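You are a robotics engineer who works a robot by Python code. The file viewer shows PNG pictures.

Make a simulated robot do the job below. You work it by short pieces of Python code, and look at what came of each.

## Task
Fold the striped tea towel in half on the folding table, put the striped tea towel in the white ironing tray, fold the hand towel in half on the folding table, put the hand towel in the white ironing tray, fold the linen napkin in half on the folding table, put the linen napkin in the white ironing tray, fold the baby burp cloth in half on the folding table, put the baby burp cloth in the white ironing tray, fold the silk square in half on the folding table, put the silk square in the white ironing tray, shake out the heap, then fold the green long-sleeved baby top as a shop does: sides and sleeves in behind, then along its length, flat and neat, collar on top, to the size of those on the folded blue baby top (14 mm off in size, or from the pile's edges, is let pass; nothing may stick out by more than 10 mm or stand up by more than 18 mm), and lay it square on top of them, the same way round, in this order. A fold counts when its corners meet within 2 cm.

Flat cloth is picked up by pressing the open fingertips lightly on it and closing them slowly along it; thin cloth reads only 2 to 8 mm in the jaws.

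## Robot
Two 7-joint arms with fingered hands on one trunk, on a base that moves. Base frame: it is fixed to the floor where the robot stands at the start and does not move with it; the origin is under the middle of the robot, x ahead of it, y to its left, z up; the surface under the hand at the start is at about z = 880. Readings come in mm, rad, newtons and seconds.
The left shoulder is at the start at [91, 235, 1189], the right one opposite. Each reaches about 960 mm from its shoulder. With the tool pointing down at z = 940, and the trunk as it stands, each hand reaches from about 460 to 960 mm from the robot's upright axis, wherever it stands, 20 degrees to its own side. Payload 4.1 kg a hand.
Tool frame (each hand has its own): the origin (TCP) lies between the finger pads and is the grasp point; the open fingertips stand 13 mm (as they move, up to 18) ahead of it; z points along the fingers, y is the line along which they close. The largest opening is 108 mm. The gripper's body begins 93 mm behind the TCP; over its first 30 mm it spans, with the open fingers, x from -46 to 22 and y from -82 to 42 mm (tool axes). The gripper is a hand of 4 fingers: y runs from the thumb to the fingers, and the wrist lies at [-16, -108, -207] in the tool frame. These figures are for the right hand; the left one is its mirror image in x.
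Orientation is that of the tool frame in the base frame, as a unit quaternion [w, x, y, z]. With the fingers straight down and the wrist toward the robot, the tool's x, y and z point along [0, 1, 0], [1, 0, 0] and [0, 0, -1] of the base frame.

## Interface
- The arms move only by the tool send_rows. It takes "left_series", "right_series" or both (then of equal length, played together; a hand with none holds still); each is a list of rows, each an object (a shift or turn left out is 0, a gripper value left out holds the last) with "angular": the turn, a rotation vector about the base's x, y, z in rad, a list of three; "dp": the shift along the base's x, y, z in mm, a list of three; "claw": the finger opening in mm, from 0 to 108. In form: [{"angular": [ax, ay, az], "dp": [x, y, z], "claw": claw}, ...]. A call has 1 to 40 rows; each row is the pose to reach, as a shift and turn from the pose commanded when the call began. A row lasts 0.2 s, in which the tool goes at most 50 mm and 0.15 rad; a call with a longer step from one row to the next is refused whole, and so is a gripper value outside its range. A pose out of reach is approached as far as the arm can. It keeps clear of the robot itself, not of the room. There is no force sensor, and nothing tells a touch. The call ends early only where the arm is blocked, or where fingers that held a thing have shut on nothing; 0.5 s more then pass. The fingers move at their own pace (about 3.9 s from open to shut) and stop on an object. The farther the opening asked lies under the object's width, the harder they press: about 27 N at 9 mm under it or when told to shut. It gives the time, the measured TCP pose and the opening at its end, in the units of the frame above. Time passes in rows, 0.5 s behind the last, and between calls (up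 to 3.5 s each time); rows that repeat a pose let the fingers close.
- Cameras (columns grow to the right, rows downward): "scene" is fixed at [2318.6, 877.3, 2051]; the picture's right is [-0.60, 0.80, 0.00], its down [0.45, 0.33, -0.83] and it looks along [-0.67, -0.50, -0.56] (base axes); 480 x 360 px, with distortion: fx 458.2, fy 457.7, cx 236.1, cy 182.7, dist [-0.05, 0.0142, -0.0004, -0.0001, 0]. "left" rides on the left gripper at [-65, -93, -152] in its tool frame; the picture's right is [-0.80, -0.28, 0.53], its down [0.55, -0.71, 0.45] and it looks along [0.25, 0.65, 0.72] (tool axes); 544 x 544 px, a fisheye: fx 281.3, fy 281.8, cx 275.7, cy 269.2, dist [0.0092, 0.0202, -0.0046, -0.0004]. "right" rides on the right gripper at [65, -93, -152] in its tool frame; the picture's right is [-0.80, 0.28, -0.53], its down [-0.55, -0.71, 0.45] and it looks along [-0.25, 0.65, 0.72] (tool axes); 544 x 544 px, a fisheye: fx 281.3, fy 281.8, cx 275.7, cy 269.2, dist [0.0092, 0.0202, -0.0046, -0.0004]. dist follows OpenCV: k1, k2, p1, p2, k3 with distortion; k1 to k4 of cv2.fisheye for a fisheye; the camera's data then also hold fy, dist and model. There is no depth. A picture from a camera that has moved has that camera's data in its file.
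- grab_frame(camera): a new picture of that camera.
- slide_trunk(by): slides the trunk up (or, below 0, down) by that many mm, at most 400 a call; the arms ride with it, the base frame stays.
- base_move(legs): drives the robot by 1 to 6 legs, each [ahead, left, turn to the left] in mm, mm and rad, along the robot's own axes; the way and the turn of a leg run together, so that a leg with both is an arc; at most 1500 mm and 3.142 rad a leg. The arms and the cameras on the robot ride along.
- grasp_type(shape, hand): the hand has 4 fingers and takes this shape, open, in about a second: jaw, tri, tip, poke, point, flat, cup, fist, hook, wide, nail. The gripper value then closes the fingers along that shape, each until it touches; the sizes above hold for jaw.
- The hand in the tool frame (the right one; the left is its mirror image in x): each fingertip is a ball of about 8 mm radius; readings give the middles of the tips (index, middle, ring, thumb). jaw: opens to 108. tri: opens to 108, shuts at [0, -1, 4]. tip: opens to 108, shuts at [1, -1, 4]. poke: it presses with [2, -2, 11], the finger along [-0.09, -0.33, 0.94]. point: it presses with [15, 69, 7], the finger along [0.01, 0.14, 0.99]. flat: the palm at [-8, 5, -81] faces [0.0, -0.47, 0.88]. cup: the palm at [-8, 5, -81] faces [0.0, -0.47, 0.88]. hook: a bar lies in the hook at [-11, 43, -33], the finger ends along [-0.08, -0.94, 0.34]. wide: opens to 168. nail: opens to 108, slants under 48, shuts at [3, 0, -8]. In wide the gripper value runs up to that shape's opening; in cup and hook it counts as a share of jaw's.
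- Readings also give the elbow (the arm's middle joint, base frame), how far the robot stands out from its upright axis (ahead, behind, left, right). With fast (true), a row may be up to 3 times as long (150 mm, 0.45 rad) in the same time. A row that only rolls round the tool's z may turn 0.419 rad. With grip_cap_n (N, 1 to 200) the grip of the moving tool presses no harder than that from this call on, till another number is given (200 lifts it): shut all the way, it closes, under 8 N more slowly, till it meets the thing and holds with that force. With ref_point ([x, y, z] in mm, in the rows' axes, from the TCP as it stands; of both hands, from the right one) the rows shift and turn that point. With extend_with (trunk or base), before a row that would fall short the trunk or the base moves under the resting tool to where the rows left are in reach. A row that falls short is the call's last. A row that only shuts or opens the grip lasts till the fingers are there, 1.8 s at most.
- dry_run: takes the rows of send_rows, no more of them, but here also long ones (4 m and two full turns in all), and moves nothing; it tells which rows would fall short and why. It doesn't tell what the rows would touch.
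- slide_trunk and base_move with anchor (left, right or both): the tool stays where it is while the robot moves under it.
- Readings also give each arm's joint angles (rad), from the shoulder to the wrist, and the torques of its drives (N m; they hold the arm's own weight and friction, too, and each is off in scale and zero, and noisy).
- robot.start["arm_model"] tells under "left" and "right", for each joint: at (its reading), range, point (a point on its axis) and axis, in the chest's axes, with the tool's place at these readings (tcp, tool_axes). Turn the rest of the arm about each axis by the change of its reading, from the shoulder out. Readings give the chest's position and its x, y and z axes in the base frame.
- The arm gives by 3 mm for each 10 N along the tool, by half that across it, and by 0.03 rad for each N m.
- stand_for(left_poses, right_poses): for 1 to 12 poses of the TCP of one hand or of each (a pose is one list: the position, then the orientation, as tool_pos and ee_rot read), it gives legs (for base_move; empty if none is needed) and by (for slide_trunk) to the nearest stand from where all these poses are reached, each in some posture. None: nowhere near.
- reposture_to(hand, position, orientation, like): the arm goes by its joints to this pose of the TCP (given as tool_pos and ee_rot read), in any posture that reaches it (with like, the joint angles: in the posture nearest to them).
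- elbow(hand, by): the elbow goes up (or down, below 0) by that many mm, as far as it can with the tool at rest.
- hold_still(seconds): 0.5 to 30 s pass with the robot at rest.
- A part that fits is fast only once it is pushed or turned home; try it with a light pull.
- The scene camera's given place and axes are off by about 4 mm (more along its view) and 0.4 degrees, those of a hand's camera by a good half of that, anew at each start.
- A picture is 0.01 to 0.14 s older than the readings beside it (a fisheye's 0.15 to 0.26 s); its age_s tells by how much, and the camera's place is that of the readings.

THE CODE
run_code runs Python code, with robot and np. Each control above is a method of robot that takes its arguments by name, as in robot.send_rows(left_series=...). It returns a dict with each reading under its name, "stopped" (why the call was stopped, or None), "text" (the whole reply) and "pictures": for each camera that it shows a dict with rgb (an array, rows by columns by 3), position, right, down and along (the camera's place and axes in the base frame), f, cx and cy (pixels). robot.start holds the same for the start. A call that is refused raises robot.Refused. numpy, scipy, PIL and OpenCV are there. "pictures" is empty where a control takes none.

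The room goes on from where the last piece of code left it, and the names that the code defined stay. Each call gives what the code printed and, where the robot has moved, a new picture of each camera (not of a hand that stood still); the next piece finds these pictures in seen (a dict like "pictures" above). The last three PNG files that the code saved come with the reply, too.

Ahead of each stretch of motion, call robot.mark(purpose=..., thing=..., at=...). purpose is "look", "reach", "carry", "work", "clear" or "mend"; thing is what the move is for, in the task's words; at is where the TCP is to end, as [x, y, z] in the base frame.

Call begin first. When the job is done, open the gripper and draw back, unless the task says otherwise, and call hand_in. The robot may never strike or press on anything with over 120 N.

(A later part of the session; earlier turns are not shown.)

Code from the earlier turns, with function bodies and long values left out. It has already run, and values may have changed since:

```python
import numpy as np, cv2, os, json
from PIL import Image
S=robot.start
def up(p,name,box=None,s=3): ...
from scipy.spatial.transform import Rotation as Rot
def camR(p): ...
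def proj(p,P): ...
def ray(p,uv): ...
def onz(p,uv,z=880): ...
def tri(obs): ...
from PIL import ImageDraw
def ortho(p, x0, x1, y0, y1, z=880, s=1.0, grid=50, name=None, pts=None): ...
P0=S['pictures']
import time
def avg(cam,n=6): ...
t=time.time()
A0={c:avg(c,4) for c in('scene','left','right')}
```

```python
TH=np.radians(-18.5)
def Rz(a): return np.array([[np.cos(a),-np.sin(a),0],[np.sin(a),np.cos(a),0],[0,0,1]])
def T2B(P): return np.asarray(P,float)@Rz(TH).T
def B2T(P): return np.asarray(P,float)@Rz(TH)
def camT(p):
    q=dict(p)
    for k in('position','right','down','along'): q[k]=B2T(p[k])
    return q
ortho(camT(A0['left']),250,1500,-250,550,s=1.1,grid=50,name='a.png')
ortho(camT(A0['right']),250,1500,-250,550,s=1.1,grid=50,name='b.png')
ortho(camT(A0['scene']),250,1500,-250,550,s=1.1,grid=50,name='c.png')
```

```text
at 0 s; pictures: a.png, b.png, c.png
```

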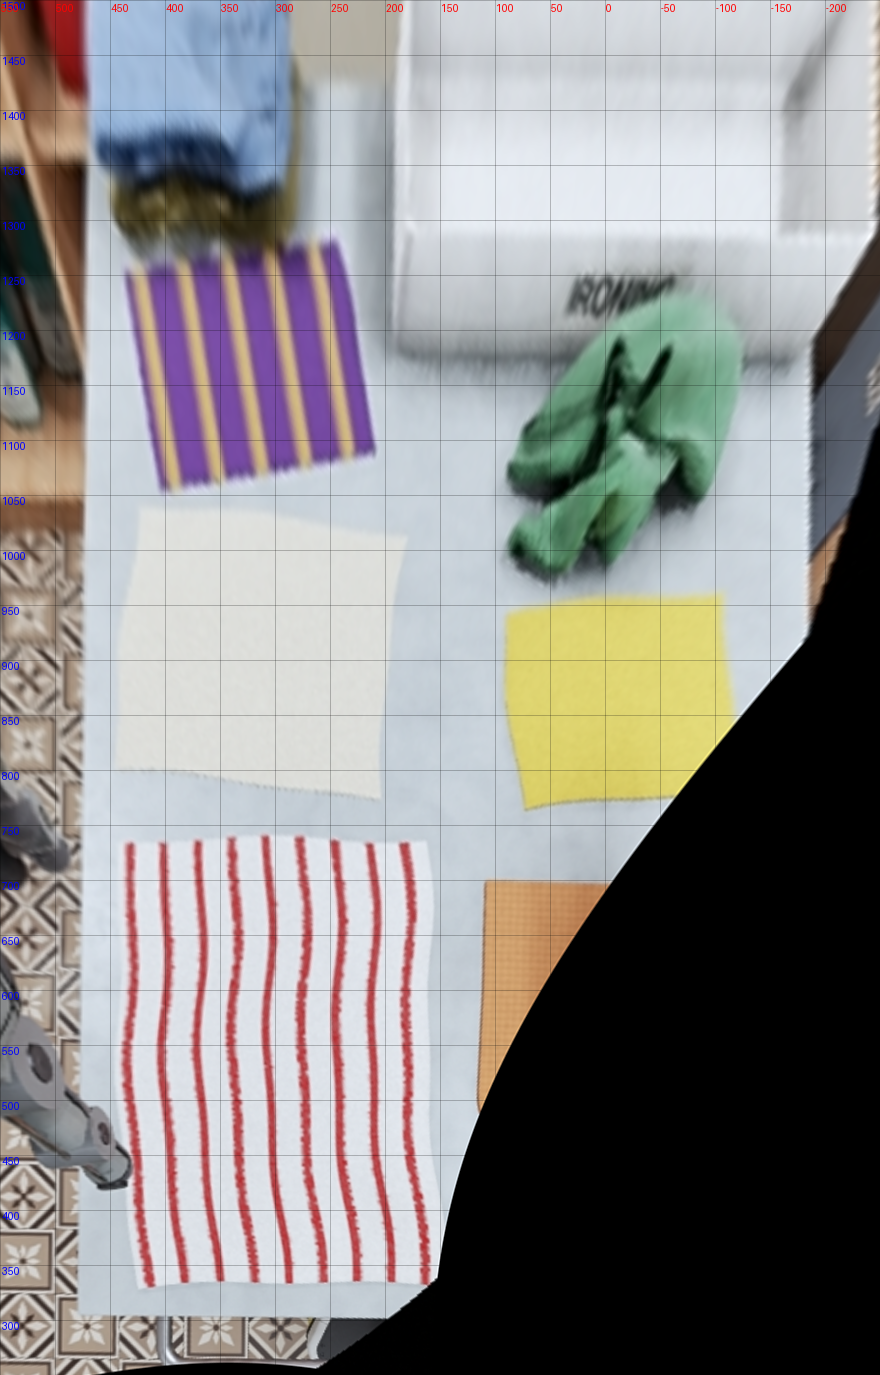

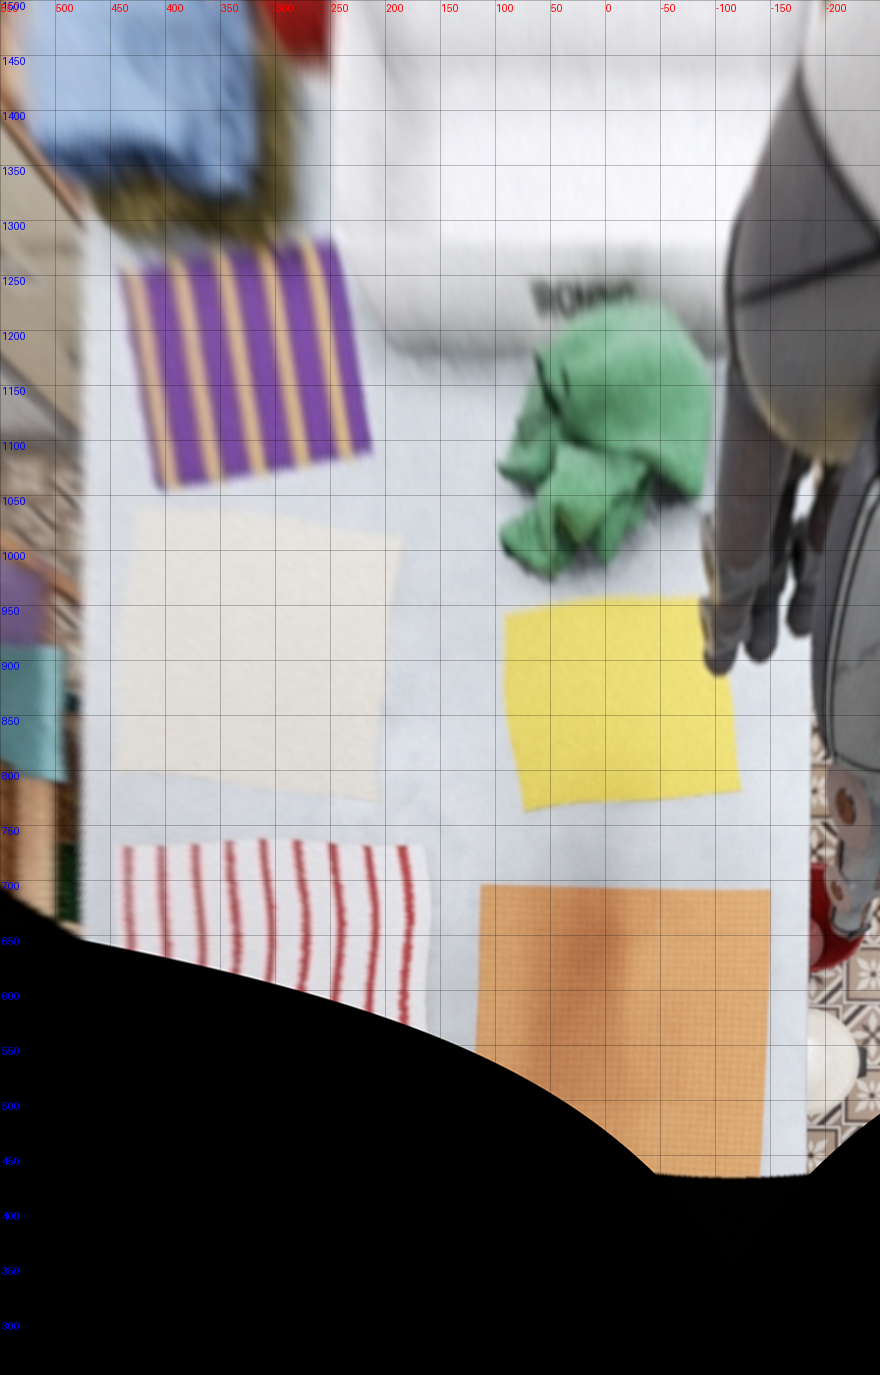

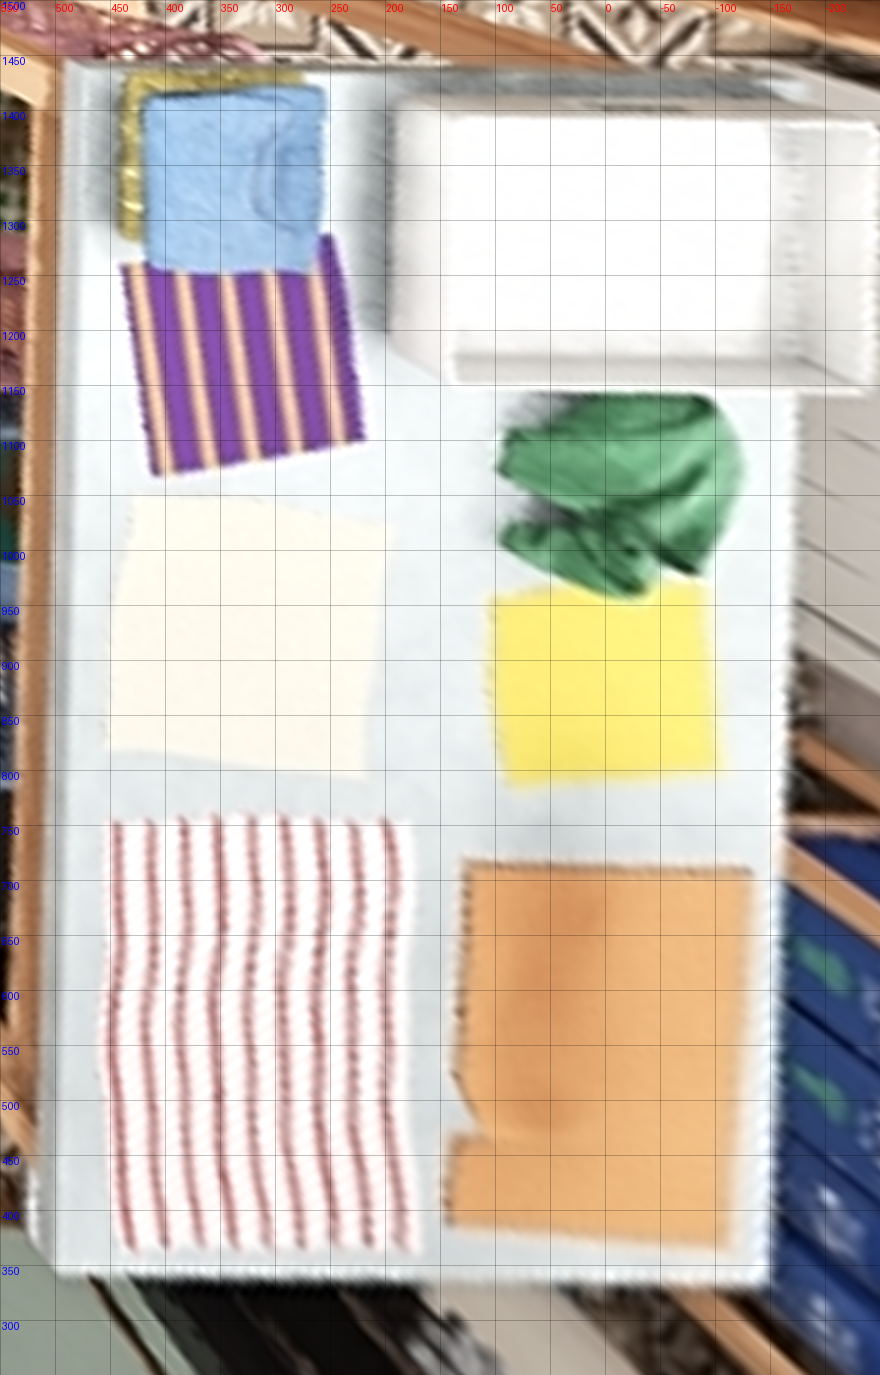

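```python
from scipy.optimize import least_squares
def o2T(c,r,z=880): return np.array([1500-r/1.1,550-c/1.1,z])
Lc=dict(t1=(119,843),t2=(427,841),t3=(138,1289),n1=(139,508),n2=(407,536),n3=(381,799),n4=(115,769),p1=(125,269),p2=(337,238),p3=(376,455),p4=(161,491),y1=(505,614),y2=(525,810),o1=(485,880),tb=(78,1314))
Rc=dict(n1=(135,509),n2=(404,539),n3=(377,801),n4=(111,772),p1=(120,268),p2=(333,239),p3=(373,455),p4=(157,490),y1=(503,615),y2=(524,811),y3=(741,791),o1=(481,885),o2=(771,890))
Sc=dict(t1=(105,820),t2=(412,820),t3=(120,1250),n1=(133,494),n2=(396,521),n3=(366,780),n4=(104,749),p1=(120,264),p2=(332,232),p3=(366,441),p4=(152,476),y1=(488,597),y2=(508,789),y3=(724,769),o1=(461,858),o2=(753,868),tb=(55,1274))
W={}; UV={}
for k in Sc:
    a=[onz(camT(A0[c]),proj(camT(A0[c]),o2T(*d[k])),882) for c,d in(('left',Lc),('right',Rc)) if k in d]
    W[k]=np.mean(a,0); UV[k]=proj(camT(A0['scene']),o2T(*Sc[k]))
    if len(a)==2: print(k,tri([(camT(A0[c]),proj(camT(A0[c]),o2T(*d[k]))) for c,d in(('left',Lc),('right',Rc))]))
def adj(p,x):
    q=dict(p); R=Rot.from_rotvec(x[3:6]).as_matrix()
    q['position']=np.asarray(p['position'])+x[:3]
    for k in('right','down','along'): q[k]=R@np.asarray(p[k])
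    return q
def res(x):
    q=adj(camT(A0['scene']),x)
    return np.r_[np.concatenate([(proj(q,W[k])-UV[k])/0.5 for k in Sc]),x[:3]/6,x[3:]/0.007]
sol=least_squares(res,np.zeros(6),x_scale=[1,1,1,.001,.001,.001]); XS=sol.x
print(XS,np.round(res(XS)[:-6]*.5,1))
def cam(p,name=None):
    q=camT(p)
    return adj(q,XS) if p['model']!='fisheye' else q
# arm model
AM=S['arm_model']
def fk(h,q):
    m=AM[h]; R=np.eye(3); t=np.zeros(3); pts=[]; axs=[]
    for i in range(7):
        a=np.array(m['axis'][i]); a/=np.linalg.norm(a); p=np.array(m['point'][i])
        pts.append(R@p+t); axs.append(R@a)
        Ri=Rot.from_rotvec(a*(q[i]-m['at'][i])).as_matrix()
        t=R@(p-Ri@p)+t; R=R@Ri
    return R@np.array(m['tcp'])+t, R@np.array(m['tool_axes']).T, np.array(pts), np.array(axs)
def ik(h,P,Rm,q0,it=80):
    q=np.array(q0,float); lo,hi=np.array(AM[h]['range']).T; mid=(lo+hi)/2
    for _ in range(it):
        p,R,pts,axs=fk(h,q)
        e=np.r_[(P-p)/300,Rot.from_matrix(Rm@R.T).as_rotvec()]
        J=np.r_[np.cross(axs,p-pts).T/300,axs.T]
        w=np.clip(np.minimum(q-lo,hi-q)/0.3,0.05,1); Wd=np.diag(w)
        Ji=Wd@J.T@np.linalg.inv(J@Wd@J.T+1e-3*np.eye(6))
        g=-0.05*((q-mid)/((hi-lo)/2))**5
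        dq=Ji@e+(np.eye(7)-Ji@J)@g
        n=np.abs(dq).max()
        if n>0.25: dq*=0.25/n
        q=np.clip(q+dq,lo+.02,hi-.02)
        if np.linalg.norm(e)<1e-3 and n<3e-3: break
    p,R,pts,axs=fk(h,q)
    return q,np.linalg.norm(P-p),np.linalg.norm(Rot.from_matrix(Rm@R.T).as_rotvec()),np.minimum(q-lo,hi-q).min(),pts[3]
RD=np.array([[0,1,0],[1,0,0],[0,0,-1.]]).T
def ori(yaw=0,lean=0,ldir=0):
    # yaw (deg, table axes) of tool y; then the top of the hand leans by lean toward direction ldir (deg)
    d=np.radians(ldir); ax=np.array([-np.sin(d),np.cos(d),0])
    return Rot.from_rotvec(ax*np.radians(lean)).as_matrix()@Rz(np.radians(yaw))@RD
def chk(h,poses,base,chestz=1175,q0=None):
    q=np.array(AM[h]['at']) if q0 is None else q0
    Rb=Rz(np.radians(base[2])); out=[]
    for P,Rm in poses:
        Pl=Rb.T@(np.array(P,float)-[base[0],base[1],chestz])-[5,0,0]
        q,ep,er,mg,el=ik(h,Pl,Rb.T@Rm,q)
        print(' ',h,np.round(P),'err %.0f %.2f margin %.2f'%(ep,er,mg),np.round(q,2),'elbow',np.round(el+[0,0,chestz]))
    return q
for b in [(-30,297,0),(-60,297,0)]:
  print(b)
  for h,s in(('left',1),('right',-1)):
    w=297+s*112
    chk(h,[((600,w,1050),ori(-s*45)),((720,w,895),ori(-s*90)),((530,w,1050),ori(-s*90,25,180)),((345,w,905),ori(-s*90,45,180))],b)
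```

```text
n1 (array([1033.13159276,  422.48442147,  882.95274473]), [0.2, 0.2])
n2 (array([1007.34550096,  180.78308387,  882.66257879]), [0.6, 0.6])
n3 (array([769.84110151, 204.21271359, 883.5322162 ]), [0.3, 0.3])
n4 (array([795.89976186, 443.16193679, 884.05415362]), [0.6, 0.6])
p1 (array([1249.85920483,  435.53397904,  882.8004348 ]), [0.5, 0.5])
p2 (array([1277.01989855,  244.1364401 ,  882.73011849]), [0.4, 0.4])
p3 (array([1082.93039118,  208.68158784,  882.03752767]), [0.3, 0.3])
p4 (array([1050.57448716,  403.13034658,  882.23113567]), [0.4, 0.4])
y1 (array([939.389859  ,  91.78895107, 881.52730433]), [0.2, 0.2])
y2 (array([762.49983833,  73.24612511, 880.84998818]), [0.2, 0.2])
o1 (array([695.08221724, 110.82950563, 884.230594  ]), [1.3, 1.3])
[3.85201806e+00 1.26558516e+00 3.49923101e-01 9.57363143e-04
 1.31823375e-02 1.90752326e-03] [-0.2 -0.2  0.1  0.2  0.3 -0.   0.4  0.3  0.5 -0.1 -0.   0.2  0.2  0.1
 -1.   0.5 -0.2  0.3  0.3 -0.1  0.1 -0.1 -0.1 -0.4  0.1 -0.   0.4  0.
 -0.4 -0.5  0.2  0.3 -0.6 -0.5]
(-30, 297, 0)
  left [ 600  409 1050] err 0 0.00 margin 0.45 [ 1.22  1.01 -0.93  2.06  1.29 -1.2   0.53] elbow [ 381.  481. 1172.]
  left [720 409 895] err 0 0.00 margin 0.73 [ 1.23  0.6  -0.96  1.08  1.8  -1.27 -0.98] elbow [ 444.  353. 1114.]
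  left [ 530  409 1050] err 0 0.00 margin 0.17 [ 1.14  1.16 -0.9   2.34  1.37 -1.   -0.24] elbow [ 338.  525. 1178.]
  left [345 409 905] err 86 0.18 margin 0.02 [ 1.51  1.05 -2.52  2.49 -0.69 -1.12  0.97] elbow [ 378.  483. 1226.]
  right [ 600  185 1050] err 1 0.03 margin 0.02 [ 1.38  1.06 -1.11  1.67 -1.57  1.03 -2.98] elbow [ 381. -478. 1225.]
  right [720 185 895] err 66 1.71 margin 0.02 [ 1.26  0.39 -0.62  0.33 -1.56  1.42 -2.98] elbow [ 459. -277. 1108.]
  right [ 530  185 1050] err 37 0.81 margin 0.02 [ 1.15  1.08 -0.82  1.93 -1.57  1.06 -2.98] elbow [ 357. -506. 1170.]
  right [345 185 905] err 134 0.28 margin 0.02 [ 0.95  1.26 -1.24  2.49 -2.8   1.   -2.98] elbow [ 289. -558. 1144.]
(-60, 297, 0)
  left [ 600  409 1050] err 0 0.00 margin 0.56 [ 1.24  0.97 -0.94  1.95  1.31 -1.19  0.46] elbow [ 392.  468. 1173.]
  left [720 409 895] err 0 0.00 margin 0.67 [ 1.3   0.49 -0.93  0.8   1.8  -1.34 -1.12] elbow [ 459.  304. 1126.]
  left [ 530  409 1050] err 0 0.00 margin 0.27 [ 1.15  1.12 -0.9   2.24  1.4  -1.01 -0.32] elbow [ 349.  515. 1174.]
  left [345 409 905] err 52 0.11 margin 0.02 [ 1.59  1.05 -2.51  2.49 -0.66 -1.03  1.06] elbow [ 381.  475. 1250.]
  right [ 600  185 1050] err 5 0.11 margin 0.02 [ 1.36  1.   -1.07  1.55 -1.57  1.06 -2.98] elbow [ 394. -464. 1212.]
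  right [720 185 895] err 66 1.83 margin 0.02 [ 1.32  0.37 -0.8   0.16 -1.32  1.38 -2.98] elbow [ 464. -259. 1123.]
  right [ 530  185 1050] err 40 0.89 margin 0.02 [ 1.14  1.02 -0.78  1.82 -1.57  1.1  -2.98] elbow [ 370. -491. 1157.]
  right [345 185 905] err 88 0.18 margin 0.02 [ 1.04  1.23 -1.29  2.49 -2.77  0.93 -2.97] elbow [ 307. -547. 1157.]
at 0 s; pictures: none, as the robot has not moved
```

```python
QR=np.array([1.25,1.13,-0.89,2.2,1.11,-1.5,1.0])
for b,cz in [((-60,297,0),1175),((-60,297,0),1260),((-90,297,0),1175),((-30,297,0),1280)]:
  print(b,cz)
  for h,s in(('right',-1),):
    w=297+s*112
    for yaw in(90,70):
      chk(h,[((720,w,895),ori(-s*yaw)),((530,w,1050),ori(-s*yaw,20,180)),((345,w,905),ori(-s*yaw,35,180)),((345,w,905),ori(-s*yaw,45,180))],b,cz,QR)
```

```text
(-60, 297, 0) 1175
  right [720 185 895] err 0 0.00 margin 0.67 [ 1.3   0.49 -0.94  0.8   1.81 -1.33 -1.13] elbow [ 459. -304. 1127.]
  right [ 530  185 1050] err 0 0.00 margin 0.33 [ 1.18  1.11 -0.9   2.19  1.52 -1.03 -0.35] elbow [ 355. -509. 1182.]
  right [345 185 905] err 42 0.08 margin 0.02 [ 1.72  1.09 -2.52  2.49 -0.55 -0.78  1.19] elbow [ 371. -473. 1292.]
  right [345 185 905] err 52 0.11 margin 0.02 [ 1.58  1.05 -2.51  2.49 -0.66 -1.02  1.06] elbow [ 380. -475. 1250.]
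  right [720 185 895] err 0 0.00 margin 0.93 [ 1.22  0.63 -1.    1.15  1.66 -1.08 -0.6 ] elbow [ 440. -362. 1113.]
  right [ 530  185 1050] err 0 0.00 margin 0.22 [ 1.13  1.14 -0.95  2.3   1.17 -0.97  0.16] elbow [ 342. -521. 1173.]
  right [345 185 905] err 54 0.11 margin 0.02 [ 1.57  1.05 -2.5   2.49 -0.65 -1.11  1.42] elbow [ 379. -476. 1246.]
  right [345 185 905] err 43 0.10 margin 0.02 [ 1.4   1.01 -2.44  2.49 -0.79 -1.3   1.27] elbow [ 381. -481. 1191.]
(-60, 297, 0) 1260
  right [720 185 895] err 0 0.00 margin 0.47 [ 1.27  0.34 -0.94  0.5   1.81 -1.29 -1.35] elbow [ 459. -253. 1183.]
  right [ 530  185 1050] err 0 0.00 margin 0.32 [ 1.08  1.09 -1.04  2.19  1.34 -0.9  -0.35] elbow [ 348. -512. 1230.]
  right [345 185 905] err 0 0.00 margin 0.06 [ 1.13  1.12 -2.1   2.45 -0.44 -0.78  0.78] elbow [ 334. -523. 1222.]
  right [345 185 905] err 0 0.00 margin 0.08 [ 1.02  1.08 -2.09  2.44 -0.64 -0.92  0.74] elbow [ 324. -524. 1189.]
  right [720 185 895] err 0 0.00 margin 0.95 [ 1.15  0.55 -1.06  1.02  1.67 -0.98 -0.73] elbow [ 437. -341. 1162.]
  right [ 530  185 1050] err 0 0.00 margin 0.24 [ 1.01  1.1  -1.07  2.28  0.94 -0.86  0.18] elbow [ 334. -522. 1214.]
  right [345 185 905] err 0 0.00 margin 0.06 [ 0.73  1.11 -1.76  2.46 -0.55 -0.92  0.86] elbow [ 267. -546. 1135.]
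  right [345 185 905] err 0 0.00 margin 0.11 [ 0.63  1.08 -1.74  2.4  -0.79 -0.96  0.85] elbow [ 247. -545. 1108.]
(-90, 297, 0) 1175
  right [720 185 895] err 11 0.01 margin 0.40 [ 1.37  0.32 -0.68  0.43  1.58 -1.45 -1.31] elbow [ 467. -236. 1139.]
  right [ 530  185 1050] err 0 0.00 margin 0.44 [ 0.99  0.85 -0.56  2.07  1.43 -1.36 -0.45] elbow [ 378. -463. 1087.]
  right [345 185 905] err 59 0.18 margin 0.02 [ 0.09 -0.05 -0.26  2.49  0.49 -1.98 -1.11] elbow [ 133. -211.  798.]
  right [345 185 905] err 69 0.20 margin 0.02 [-0.04 -0.36 -0.2   2.49  0.28 -1.95 -1.59] elbow [  85. -100.  818.]
  right [720 185 895] err 0 0.00 margin 0.86 [ 1.28  0.53 -0.98  0.9   1.7  -1.12 -0.75] elbow [ 455. -319. 1122.]
  right [ 530  185 1050] err 0 0.00 margin 0.31 [ 1.16  1.11 -0.96  2.2   1.21 -0.95  0.09] elbow [ 353. -510. 1173.]
  right [345 185 905] err 19 0.04 margin 0.02 [ 1.62  1.06 -2.47  2.49 -0.62 -1.01  1.48] elbow [ 378. -474. 1262.]
  right [345 185 905] err 16 0.03 margin 0.02 [ 1.45  1.04 -2.41  2.49 -0.75 -1.19  1.33] elbow [ 379. -482. 1210.]
(-30, 297, 0) 1280
  right [720 185 895] err 0 0.00 margin 0.83 [ 1.15  0.49 -1.02  0.89  1.81 -1.18 -1.16] elbow [ 441. -321. 1176.]
  right [ 530  185 1050] err 0 0.00 margin 0.23 [ 1.02  1.11 -1.06  2.28  1.24 -0.88 -0.27] elbow [ 335. -522. 1240.]
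  right [345 185 905] err 0 0.00 margin 0.05 [ 1.03  1.09 -2.11  2.46 -0.52 -0.85  0.75] elbow [ 324. -525. 1210.]
  right [345 185 905] err 0 0.00 margin 0.08 [ 0.91  1.06 -2.08  2.43 -0.72 -0.97  0.69] elbow [ 307. -526. 1175.]
  right [720 185 895] err 0 0.00 margin 1.02 [ 1.09  0.62 -1.1   1.2   1.62 -0.91 -0.62] elbow [ 422. -372. 1170.]
  right [ 530  185 1050] err 0 0.00 margin 0.16 [ 0.93  1.11 -1.09  2.35  0.82 -0.87  0.25] elbow [ 320. -529. 1217.]
  right [345 185 905] err 0 0.00 margin 0.06 [ 0.52  1.08 -1.66  2.46 -0.6  -0.92  0.74] elbow [ 221. -550. 1112.]
  right [345 185 905] err 0 0.00 margin 0.13 [ 0.41  1.05 -1.63  2.38 -0.86 -0.91  0.75] elbow [ 195. -548. 1090.]
at 0 s; pictures: none, as the robot has not moved
```

```python
def rod(a,t):
    K=np.array([[0,-a[2],a[1]],[a[2],0,-a[0]],[-a[1],a[0],0]]); return np.eye(3)+np.sin(t)*K+(1-np.cos(t))*K@K
MM={h:dict(ax=np.array(AM[h]['axis'])/np.linalg.norm(AM[h]['axis'],axis=1)[:,None],pt=np.array(AM[h]['point']),at=np.array(AM[h]['at']),tcp=np.array(AM[h]['tcp']),R=Rot.from_matrix(np.array(AM[h]['tool_axes']).T).as_matrix()) for h in('left','right')}
def fk(h,q):
    m=MM[h]; R=np.eye(3); t=np.zeros(3); pts=np.zeros((7,3)); axs=np.zeros((7,3))
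    for i in range(7):
        a=m['ax'][i]; p=m['pt'][i]; pts[i]=R@p+t; axs[i]=R@a
        Ri=rod(a,q[i]-m['at'][i]); t=R@(p-Ri@p)+t; R=R@Ri
    return R@m['tcp']+t,R@m['R'],pts,axs
def balls(h,q):
    p,R,pts,axs=fk(h,q); s=1 if h=='right' else -1
    wr=p+R@[-16*s,-108,-207]; B=[]
    for f in np.linspace(0,1,7): B.append((*(pts[3]*(1-f)+wr*f),50))
    for c,r in(([-14,-60,-160],45),([-12,-15,-115],45),([-10,25,-70],30),([-10,20,-20],28),([0,-35,-50],22),([65,-93,-152],30)):
        B.append((*(p+R@(np.array(c)*[s,1,1])),r))
    return np.array(B)
def gap(ql,qr):
    a=balls('left',ql); b=balls('right',qr)
    return (np.linalg.norm(a[:,None,:3]-b[None,:,:3],axis=2)-a[:,None,3]-b[None,:,3]).min()
def test(L,R_,base,cz=1175,verbose=False,q0=None):
    Rb=Rz(np.radians(base[2])); Q={'left':QR.copy(),'right':QR.copy()} if q0 is None else dict(q0)
    E=0;M=9;G=999;emin=9
    for i in range(len(L or R_)):
        for h,ps in(('left',L),('right',R_)):
            if not ps: continue
            P,Rm=ps[i]
            Q[h],ep,er,mg,el=ik(h,Rb.T@(np.array(P,float)-[base[0],base[1],cz])-[5,0,0],Rb.T@Rm,Q[h],40)
            E=max(E,ep+er*200); M=min(M,mg)
            if verbose: print('  ',h,np.round(P),round(ep),round(mg,2),np.round(Q[h],2),np.round(el+[0,0,cz]))
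        if L and R_: G=min(G,gap(Q['left'],Q['right']))
    return round(E),round(M,2),round(G)
def side(u0,u1,wn,wf,l0,l1,yn=-90,yf=-90):
    d=0 if u1>u0 else 180; um=(u0+u1)/2; h=abs(u1-u0)/2*0.85
    f=lambda w,y:[((u0,w,895),ori(y,l0,d)),(((u0*3+um)/4,w,895+h*.7),ori(y,l0,d)),((um,w,895+h),ori(y,(l0+l1)/2,d)),((u1,w,910),ori(y,l1,d))]
    return f(wn,yn),f(wf,yf)
t=time.time()
for u0,u1 in((345,722),(722,345)):
  N,F=side(u0,u1,412,188,0,45)
  print(u0,u1)
  for b in[(530,900,-90),(530,960,-90),(400,920,-70),(300,900,-60),(450,920,-70),(350,860,-60),(250,850,-50)]:
    print(b,test(N,F,b),test(N,F,b,1250))
print(time.time()-t)
```

```text
345 722
(530, 900, -90) (112, np.float64(0.02), 49) (153, np.float64(0.02), 54)
(530, 960, -90) (134, np.float64(0.02), 32) (170, np.float64(0.02), 34)
(400, 920, -70) (77, np.float64(0.19), 26) (93, np.float64(0.19), 23)
(300, 900, -60) (106, np.float64(0.27), 15) (121, np.float64(0.25), 22)
(450, 920, -70) (35, np.float64(0.13), 32) (52, np.float64(0.1), 41)
(350, 860, -60) (41, np.float64(0.13), 43) (58, np.float64(0.15), 44)
(250, 850, -50) (84, np.float64(0.15), 26) (99, np.float64(0.15), 27)
722 345
(530, 900, -90) (66, np.float64(0.02), 35) (31, np.float64(0.02), 28)
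(530, 960, -90) (0, np.float64(0.07), 14) (0, np.float64(0.06), 12)
(400, 920, -70) (0, np.float64(0.13), 68) (0, np.float64(0.06), 67)
(300, 900, -60) (0, np.float64(0.21), 68) (0, np.float64(0.14), 68)
(450, 920, -70) (15, np.float64(0.02), 64) (77, np.float64(0.02), 51)
(350, 860, -60) (0, np.float64(0.1), 68) (0, np.float64(0.03), 68)
(250, 850, -50) (0, np.float64(0.19), 68) (0, np.float64(0.13), 68)
0.6903223991394043
at 0 s; pictures: none, as the robot has not moved
```

```python
from scipy.interpolate import PchipInterpolator
from scipy.spatial.transform import Slerp
H=('left','right'); st=S; CMD={}; CL={'left':108,'right':108}
def meas(h,r=None):
    r=r or st; q=r[h+'_ee_rot']
    return B2T(r[h+'_tool_pos']), Rz(-TH)@Rot.from_quat([q[1],q[2],q[3],q[0]]).as_matrix()
def basepose(r=None):
    r=r or st; x,y,a=r['robot x, y, heading']; p=B2T([x,y,0]); return np.array([p[0],p[1],np.degrees(a-TH)])
def sync(hs=H):
    for h in hs: CMD[h]=meas(h)
sync()
def show(r=None):
    r=r or st
    print('t',r['time_s'],'stopped',r['stopped'],'base',np.round(basepose(r),1),'chest z',r['chest position'][2])
    for h in H:
        p,R=meas(h,r); print(' ',h,np.round(p,1),'off cmd',np.round(p-CMD[h][0],1),'rot %.3f'%np.linalg.norm(Rot.from_matrix(R@CMD[h][1].T).as_rotvec()),'open',r[h+'_opening'],'q',np.round(r[h+'_joint angles'],2))
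def quatB(R):
    q=Rot.from_matrix(Rz(TH)@R).as_quat(); return [float(q[3]),float(q[0]),float(q[1]),float(q[2])]
def mark(purpose,thing,at): robot.mark(purpose=purpose,thing=thing,at=[float(round(v,1)) for v in T2B(at)])
def track(h,keys):
    # keys: (n rows, pos or None, rot or None, claw or None); smooth through the keys
    t=[0];P=[CMD[h][0]];Rs=[CMD[h][1]];C=[CL[h]]
    for n,p,R,c in keys:
        t.append(t[-1]+n); P.append(P[-1] if p is None else np.array(p,float)); Rs.append(Rs[-1] if R is None else R); C.append(C[-1] if c is None else c)
    tt=np.arange(1,t[-1]+1); t=np.array(t,float)
    pos=PchipInterpolator(t,np.array(P))(tt) if len(t)>2 else np.array([np.interp(tt,t,np.array(P)[:,i]) for i in range(3)]).T
    rot=Slerp(t,Rot.from_matrix(Rs))(tt).as_matrix()
    return [(pos[i],rot[i],float(np.interp(tt[i],t,C))) for i in range(len(tt))]
def torows(h,tr):
    p0,R0=CMD[h]
    return [dict(dp=[float(v) for v in T2B(p-p0)],angular=[float(v) for v in T2B(Rot.from_matrix(R@R0.T).as_rotvec())],claw=float(np.clip(c,0,168))) for p,R,c in tr]
def steps(h,tr):
    a=[CMD[h]]+[x[:2] for x in tr]
    return round(max(np.linalg.norm(a[i+1][0]-a[i][0]) for i in range(len(tr))),1),round(max(np.linalg.norm(Rot.from_matrix(a[i+1][1]@a[i][1].T).as_rotvec()) for i in range(len(tr))),3)
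def play(left=None,right=None,dry=False,**kw):
    global st
    tr={h:v for h,v in(('left',left),('right',right)) if v}
    n=max(len(v) for v in tr.values())
    for h in tr: tr[h]=list(tr[h])+[tr[h][-1]]*(n-len(tr[h]))
    if dry:
        print('steps',{h:steps(h,tr[h]) for h in tr},'rows',n)
        k=int(np.ceil(n/40)); idx=list(range(n-1,-1,-k))[::-1]
        r=robot.dry_run(**{h+'_series':torows(h,[tr[h][i] for i in idx]) for h in tr}); print(r['text'][:900]); return r
    for i in range(0,n,40):
        r=robot.send_rows(**{h+'_series':torows(h,tr[h][i:i+40]) for h in tr},**kw); st=r
        for h in tr: e=tr[h][i:i+40][-1]; CMD[h]=(e[0],e[1]); CL[h]=e[2]
        if r['stopped']:
            print('STOPPED',r['text'][:900]); break
    show(); return r
def go(left=None,right=None,dry=False,**kw):
    return play(track('left',left) if left else None,track('right',right) if right else None,dry,**kw)
def leg(a,b):
    th=np.radians(b[2]-a[2]); d=Rz(-np.radians(a[2]))[:2,:2]@(np.array(b[:2],float)-a[:2])
    V=np.eye(2) if abs(th)<1e-6 else np.array([[np.sin(th),-(1-np.cos(th))],[1-np.cos(th),np.sin(th)]])/th
    v=np.linalg.solve(V,d); return [float(v[0]),float(v[1]),float(th)]
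def legpath(a,l,n=20):
    p=np.array(a[:2],float); h=np.radians(a[2]); out=[]
    for i in range(n):
        p=p+Rz(h+l[2]/n/2)[:2,:2]@np.array(l[:2])/n; h+=l[2]/n; out.append((*p,np.degrees(h)))
    return np.array(out)
def tabdist(p): return np.hypot(np.maximum(np.maximum(302-p[:,0],p[:,0]-1428),0),np.maximum(np.maximum(-185-p[:,1],p[:,1]-476),0))
def drive(ways,dry=False,**kw):
    global st
    a=basepose(); legs=[]
    for b in ways:
        l=leg(a,b); legs.append(l); print('leg',np.round(l,2),'least distance to the table',tabdist(legpath(a,l)).min().round()); a=np.array(b,float)
    if dry: return
    st=robot.base_move(legs=legs,**kw); sync(); show()
    if st['stopped']: print(st['text'][:600])
drive([(-40,540,-5),(330,890,-60)],dry=True)
print(legpath((-40,540,-5),leg(np.array((-40,540,-5.)),(330,890,-60)),6).round())
N,F=side(722,350,412,188,0,45)
print(test(N,F,(330,890,-60),verbose=True))
```

```text
leg [ 2.5840e+01  5.4327e+02 -4.1000e-01] least distance to the table 311.0
leg [128.89 513.48  -0.96] least distance to the table 338.0
[[ -5. 621. -14.]
 [ 43. 695. -23.]
 [102. 761. -32.]
 [171. 816. -42.]
 [248. 859. -51.]
 [330. 890. -60.]]
   left [722 412 895] 0 0.39 [ 0.96  0.89 -1.1   2.12  0.74 -1.18  0.93] [ 365.  472. 1069.]
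   right [722 188 895] 0 0.51 [ 1.32  0.26 -1.23  1.08  0.69 -1.5   1.62] [ 459. -216. 1098.]
   left [ 676.  412. 1006.] 0 0.28 [ 1.16  0.87 -1.02  2.23  0.94 -1.38  1.03] [ 401.  448. 1131.]
   right [ 676.  188. 1006.] 0 0.34 [ 1.43  0.47 -1.21  1.37  0.84 -1.66  1.65] [ 467. -281. 1166.]
   left [ 536.  412. 1053.] 0 0.27 [ 1.78  0.55 -1.47  2.25  1.02 -1.62  1.45] [ 456.  270. 1298.]
   right [ 536.  188. 1053.] 0 0.5 [ 1.15  0.96 -0.95  2.    0.8  -1.5   1.85] [ 383. -474. 1144.]
   left [350 412 910] 0 0.15 [ 2.   -0.25 -1.78  1.74  1.17 -1.71  1.65] [ 371.  -21. 1257.]
   right [350 188 910] 0 0.39 [ 0.28  1.32 -0.68  2.12  0.34 -0.65  2.08] [ 156. -600. 1077.]
(0, np.float64(0.15), 68)
at 0 s; pictures: none, as the robot has not moved
```

```python
print(test(N,F,(280,875,-55)))
mark('reach','striped tea towel',(722,412,1000))
drive([(-50,540,-5),(280,875,-55)])
```

```text
(0, np.float64(0.2), 68)
leg [ 1.5840e+01  5.4446e+02 -4.1000e-01] least distance to the table 311.0
leg [122.13 469.89  -0.87] least distance to the table 345.0
t 5.5 stopped None base [282.7 879.7 -53.6] chest z 1174.6
  left [ 770.2  525.9 1090.3] off cmd [0. 0. 0.] rot 0.000 open 107.6 q [ 1.25  1.13 -0.89  2.37  1.11 -1.66  1.43]
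  right [ 367.2  214.5 1062.3] off cmd [0. 0. 0.] rot 0.000 open 107.9 q [ 0.8   1.27 -0.31  1.92 -1.96  1.53 -2.49]
at 5 s; pictures: scene, right, left
```

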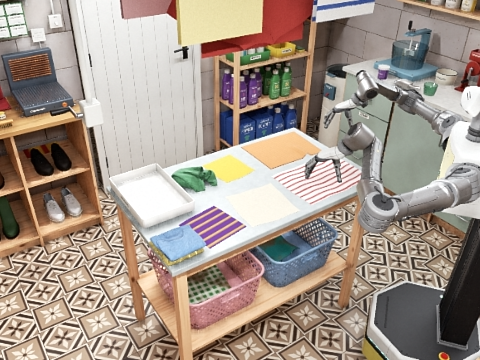

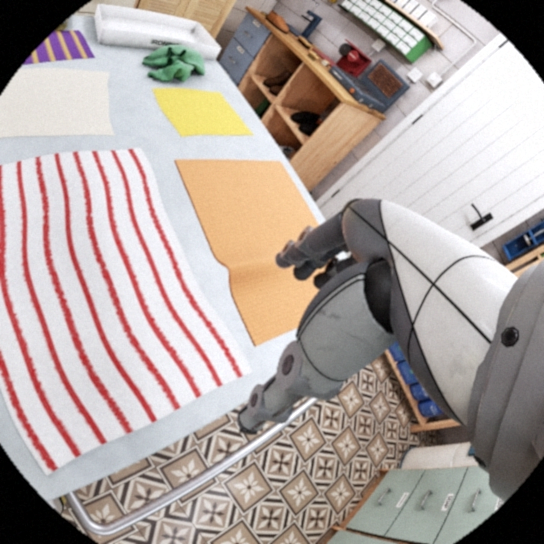

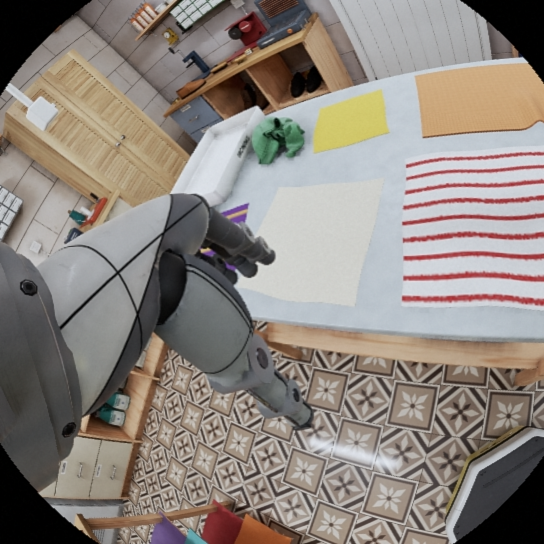

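```python
def look(cams=('scene','left','right'),n=3):
    return {c:cam(avg(c,n)) for c in cams}
V1=look()
a=ortho(V1['left'],280,1100,-200,500,z=882,s=1.3,grid=50,name='a.png',pts=list(W.values()))
b=ortho(V1['right'],280,1100,-200,500,z=882,s=1.3,grid=50,name='b.png',pts=list(W.values()))
up(V1['left'],'c.png',(180,60,544,330),3)
```

```text
at 5 s; pictures: a.png, b.png, c.png
```

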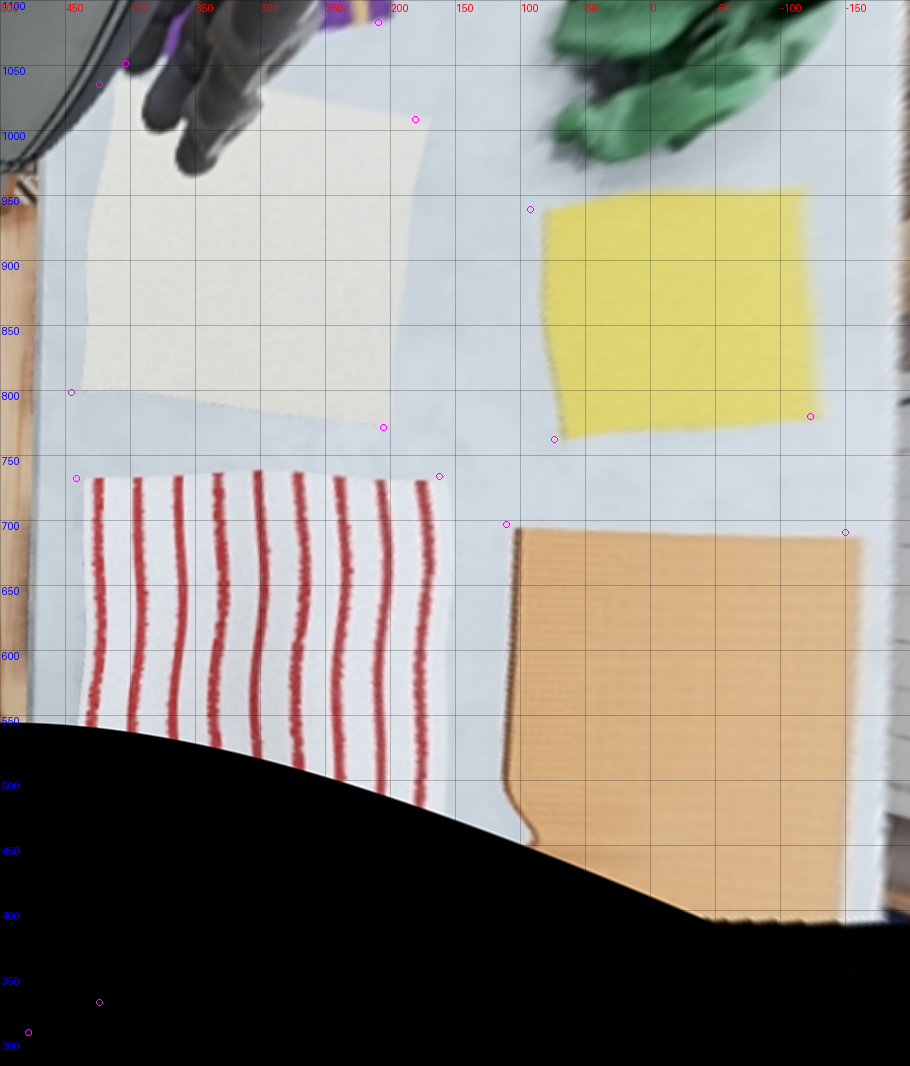

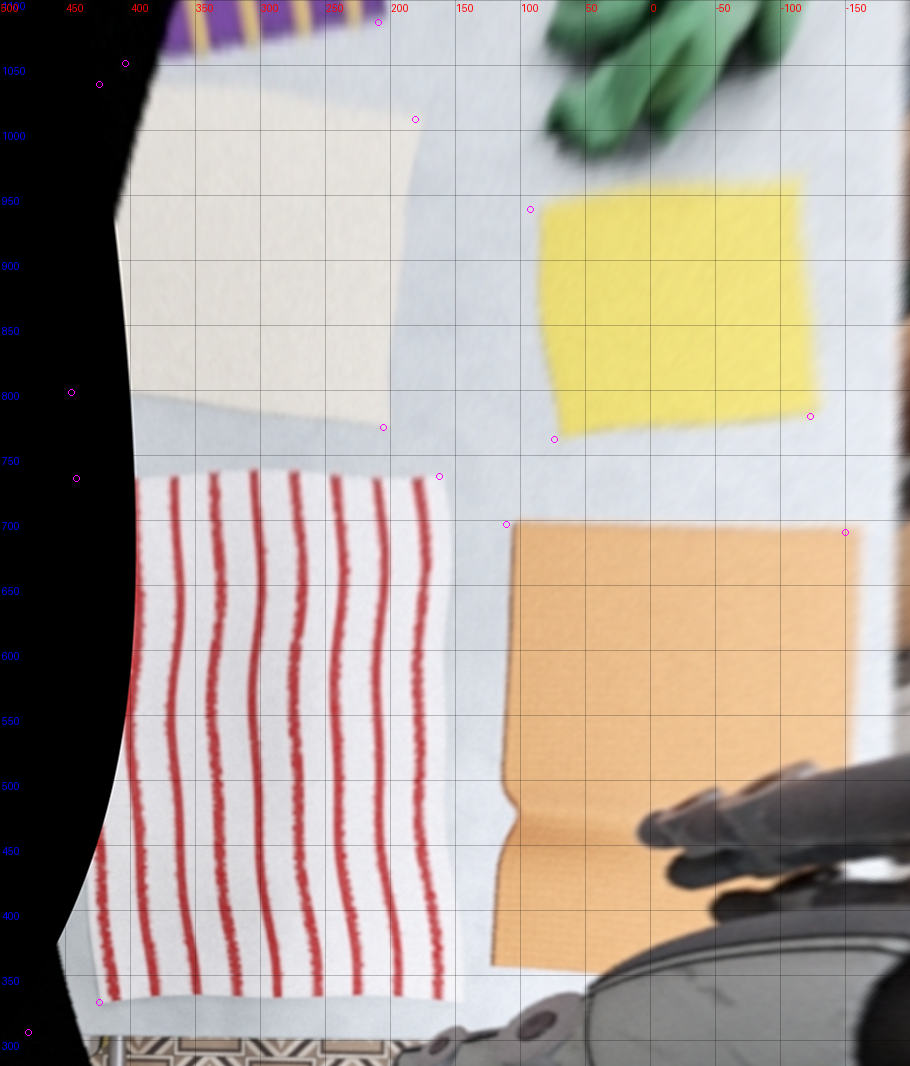

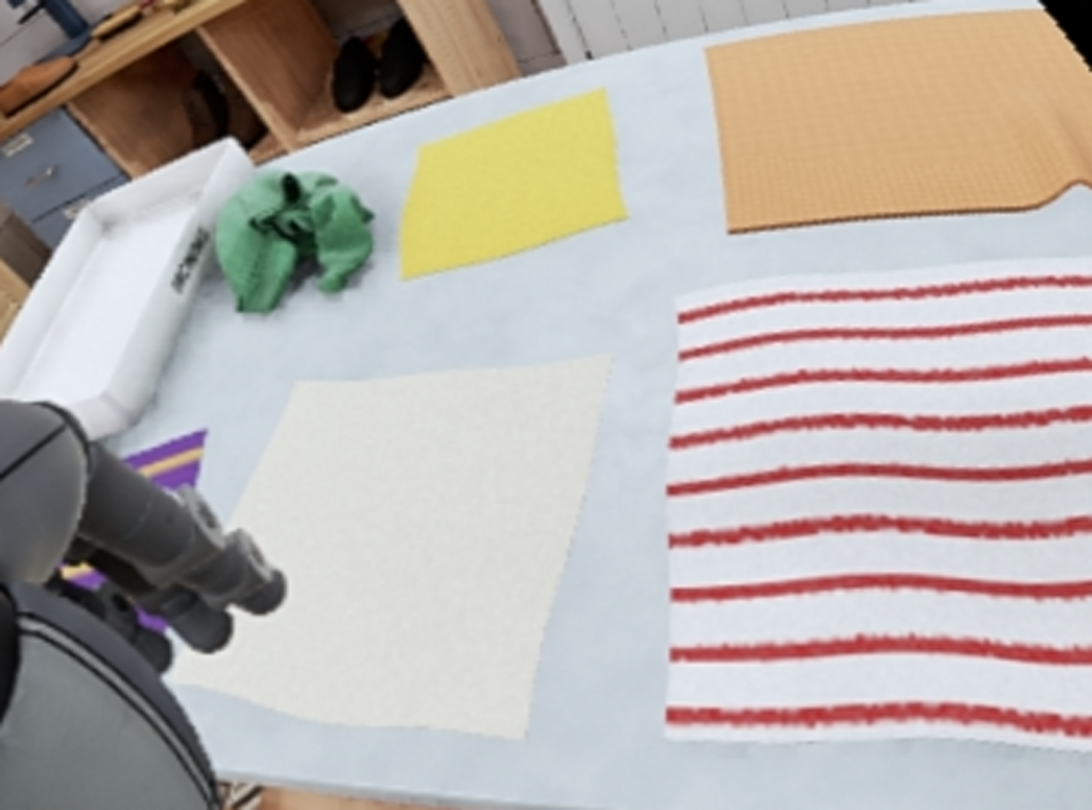

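```python
def toChest(P,Rm,r=None):
    r=r or st; C=np.array(r['chest axes']).T; c=np.array(r['chest position'])
    return C.T@(T2B(P)-c), C.T@Rz(TH)@Rm
def fromChest(P,r=None):
    r=r or st; C=np.array(r['chest axes']).T; c=np.array(r['chest position'])
    return B2T(np.asarray(P)@C.T+c)
Pt=(700,190,1040)
qt,*e=ik('right',*toChest(Pt,ori(-90)),QR); print(np.round(qt,2),e)
q0=np.array(st['right_joint angles'])
for f in np.linspace(0,1,11):
    q=q0*(1-f)+qt*f; b=balls('right',q); bb=fromChest(b[:,:3])
    print(round(f,1),fromChest(fk('right',q)[0]).round(),'lowest',(bb[:,2]-b[:,3]).min().round(),'gap',round(gap(np.array(st['left_joint angles']),q)))
```

```text
[ 1.52  0.48 -1.24  1.25  0.92 -1.67  1.65] [np.float64(0.005785761459001295), np.float64(1.116833424274604e-05), np.float64(0.3383880732799265), array([ 469.32387416, -271.11416743,   25.4380354 ])]
0.0 [ 365.  218. 1065.] lowest 1057.0 gap 321
0.1 [ 481.  285. 1112.] lowest 1087.0 gap 290
0.2 [ 561.  330. 1206.] lowest 1081.0 gap 231
0.3 [ 606.  322. 1308.] lowest 1080.0 gap 206
0.4 [ 635.  265. 1374.] lowest 1082.0 gap 243
0.5 [ 663.  188. 1382.] lowest 1087.0 gap 259
0.6 [ 693.  124. 1335.] lowest 1095.0 gap 272
0.7 [ 718.   95. 1254.] lowest 1106.0 gap 250
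0.8 [ 731.  105. 1166.] lowest 1119.0 gap 207
0.9 [ 725.  141. 1091.] lowest 1088.0 gap 180
1.0 [ 700.  190. 1040.] lowest 1032.0 gap 173
at 5 s; pictures: none, as the robot has not moved
```

```python
mark('reach','striped tea towel',Pt)
try:
    st=robot.reposture_to(hand='right',position=[float(v) for v in T2B(Pt)],orientation=quatB(ori(-90)),like=[float(v) for v in qt])
    CMD['right']=(np.array(Pt,float),ori(-90)); show(); print(st['text'][:200])
except robot.Refused as e: print('refused',e)
```

```text
t 10.7 stopped None base [281.8 883.9 -53.7] chest z 1176.7
  left [ 769.3  525.6 1090.4] off cmd [-0.9 -0.3  0.1] rot 0.000 open 107.6 q [ 1.25  1.13 -0.89  2.37  1.11 -1.66  1.43]
  right [ 700.4  190.3 1040.3] off cmd [0.4 0.3 0.3] rot 0.004 open 107.9 q [ 1.49  0.47 -1.18  1.27  0.87 -1.71  1.64]
time_s: 10.7
left_tool_pos: [896.3, 254.3, 1090.4]
left_ee_rot: [-0.002, 0.988, 0.155, 0.0]
left_opening: 107.6
left_shape: jaw
left_fingertips: [[-9.3, 61.7, 4.1], [9.9, 61.7, 4.6], [28.0, 61.6, -0.3
at 11 s; pictures: scene, right
```

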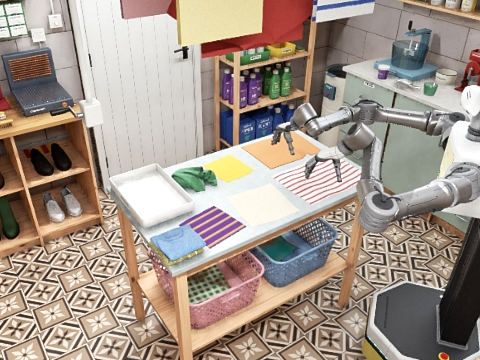

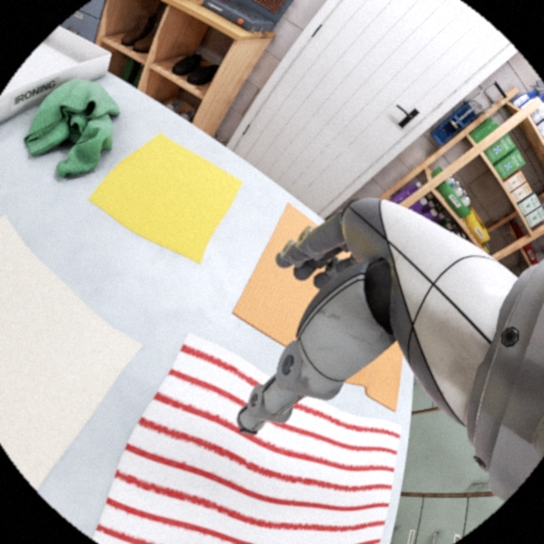

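```python
mark('reach','striped tea towel',(720,402,897))
Lk=[(8,(725,430,990),ori(-85),65),(5,(720,402,920),ori(-90),40)]
Rk=[(8,(716,189,975),ori(-90),65),(5,(720,189,920),ori(-90),40)]
go(Lk,Rk)
print(st['left_fingertips'],st['right_fingertips'],st['left_joint torques'],st['right_joint torques'])
V=look()
ortho(V['left'],640,820,320,500,z=882,s=4,grid=20,name='a.png')
ortho(V['right'],640,820,100,280,z=882,s=4,grid=20,name='b.png')
```

```text
t 14.4 stopped None base [281.8 883.9 -53.7] chest z 1174.6
  left [717.7 401.6 921.3] off cmd [-2.3 -0.4  1.3] rot 0.004 open 40.6 q [ 1.07  0.82 -1.09  2.01  0.88 -1.16  0.79]
  right [719.6 189.2 919.8] off cmd [-0.4  0.2 -0.2] rot 0.001 open 54.6 q [ 1.37  0.36 -1.27  1.13  0.78 -1.55  1.69]
[[-8.5, 28.3, 3.0], [9.2, 27.9, 4.7], [26.4, 28.2, -0.1], [1.7, -28.4, 3.6]] [[7.5, 51.0, 4.1], [-9.9, 27.7, 3.4], [-27.0, 30.8, 0.2], [-1.6, -28.6, 3.1]] [16.28, 5.09, 14.08, 2.35, -1.59, 0.41, 0.02] [20.76, 5.89, 8.8, 0.57, -1.65, -0.08, 0.02]
at 15 s; pictures: scene, right, left, a.png, b.png
```

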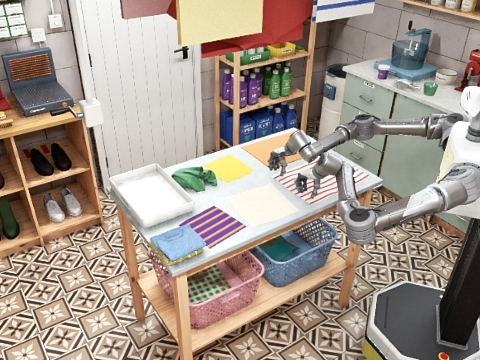

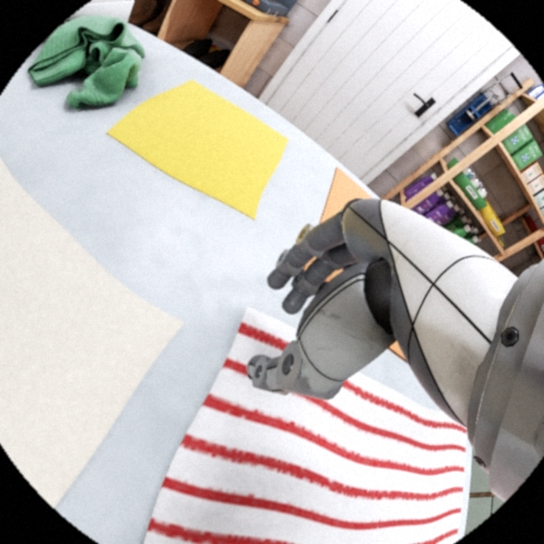

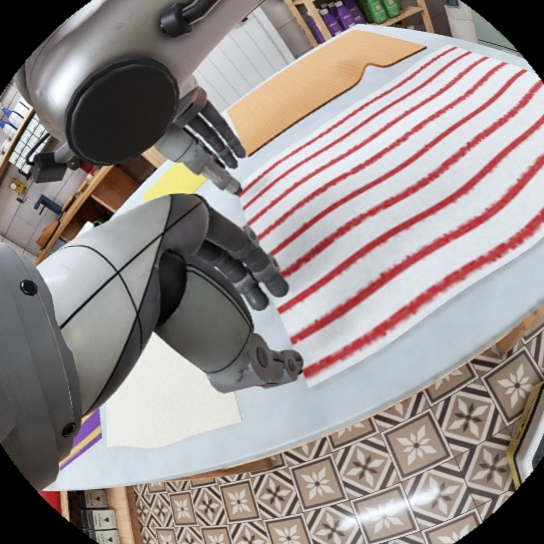

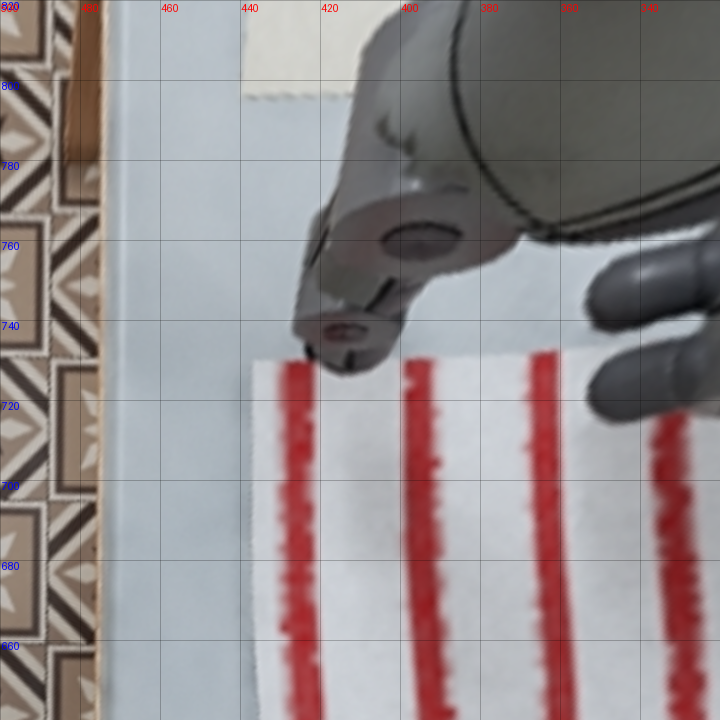

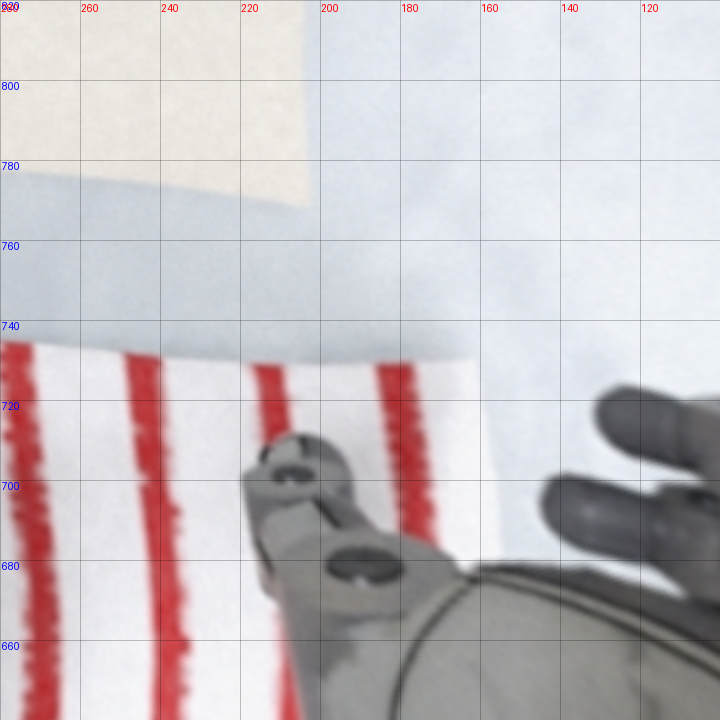

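```python
r=robot.grab_frame(camera='right'); print(r['text'][:1500])
```

```text
taken
at 15 s; pictures: none, as the robot has not moved
```

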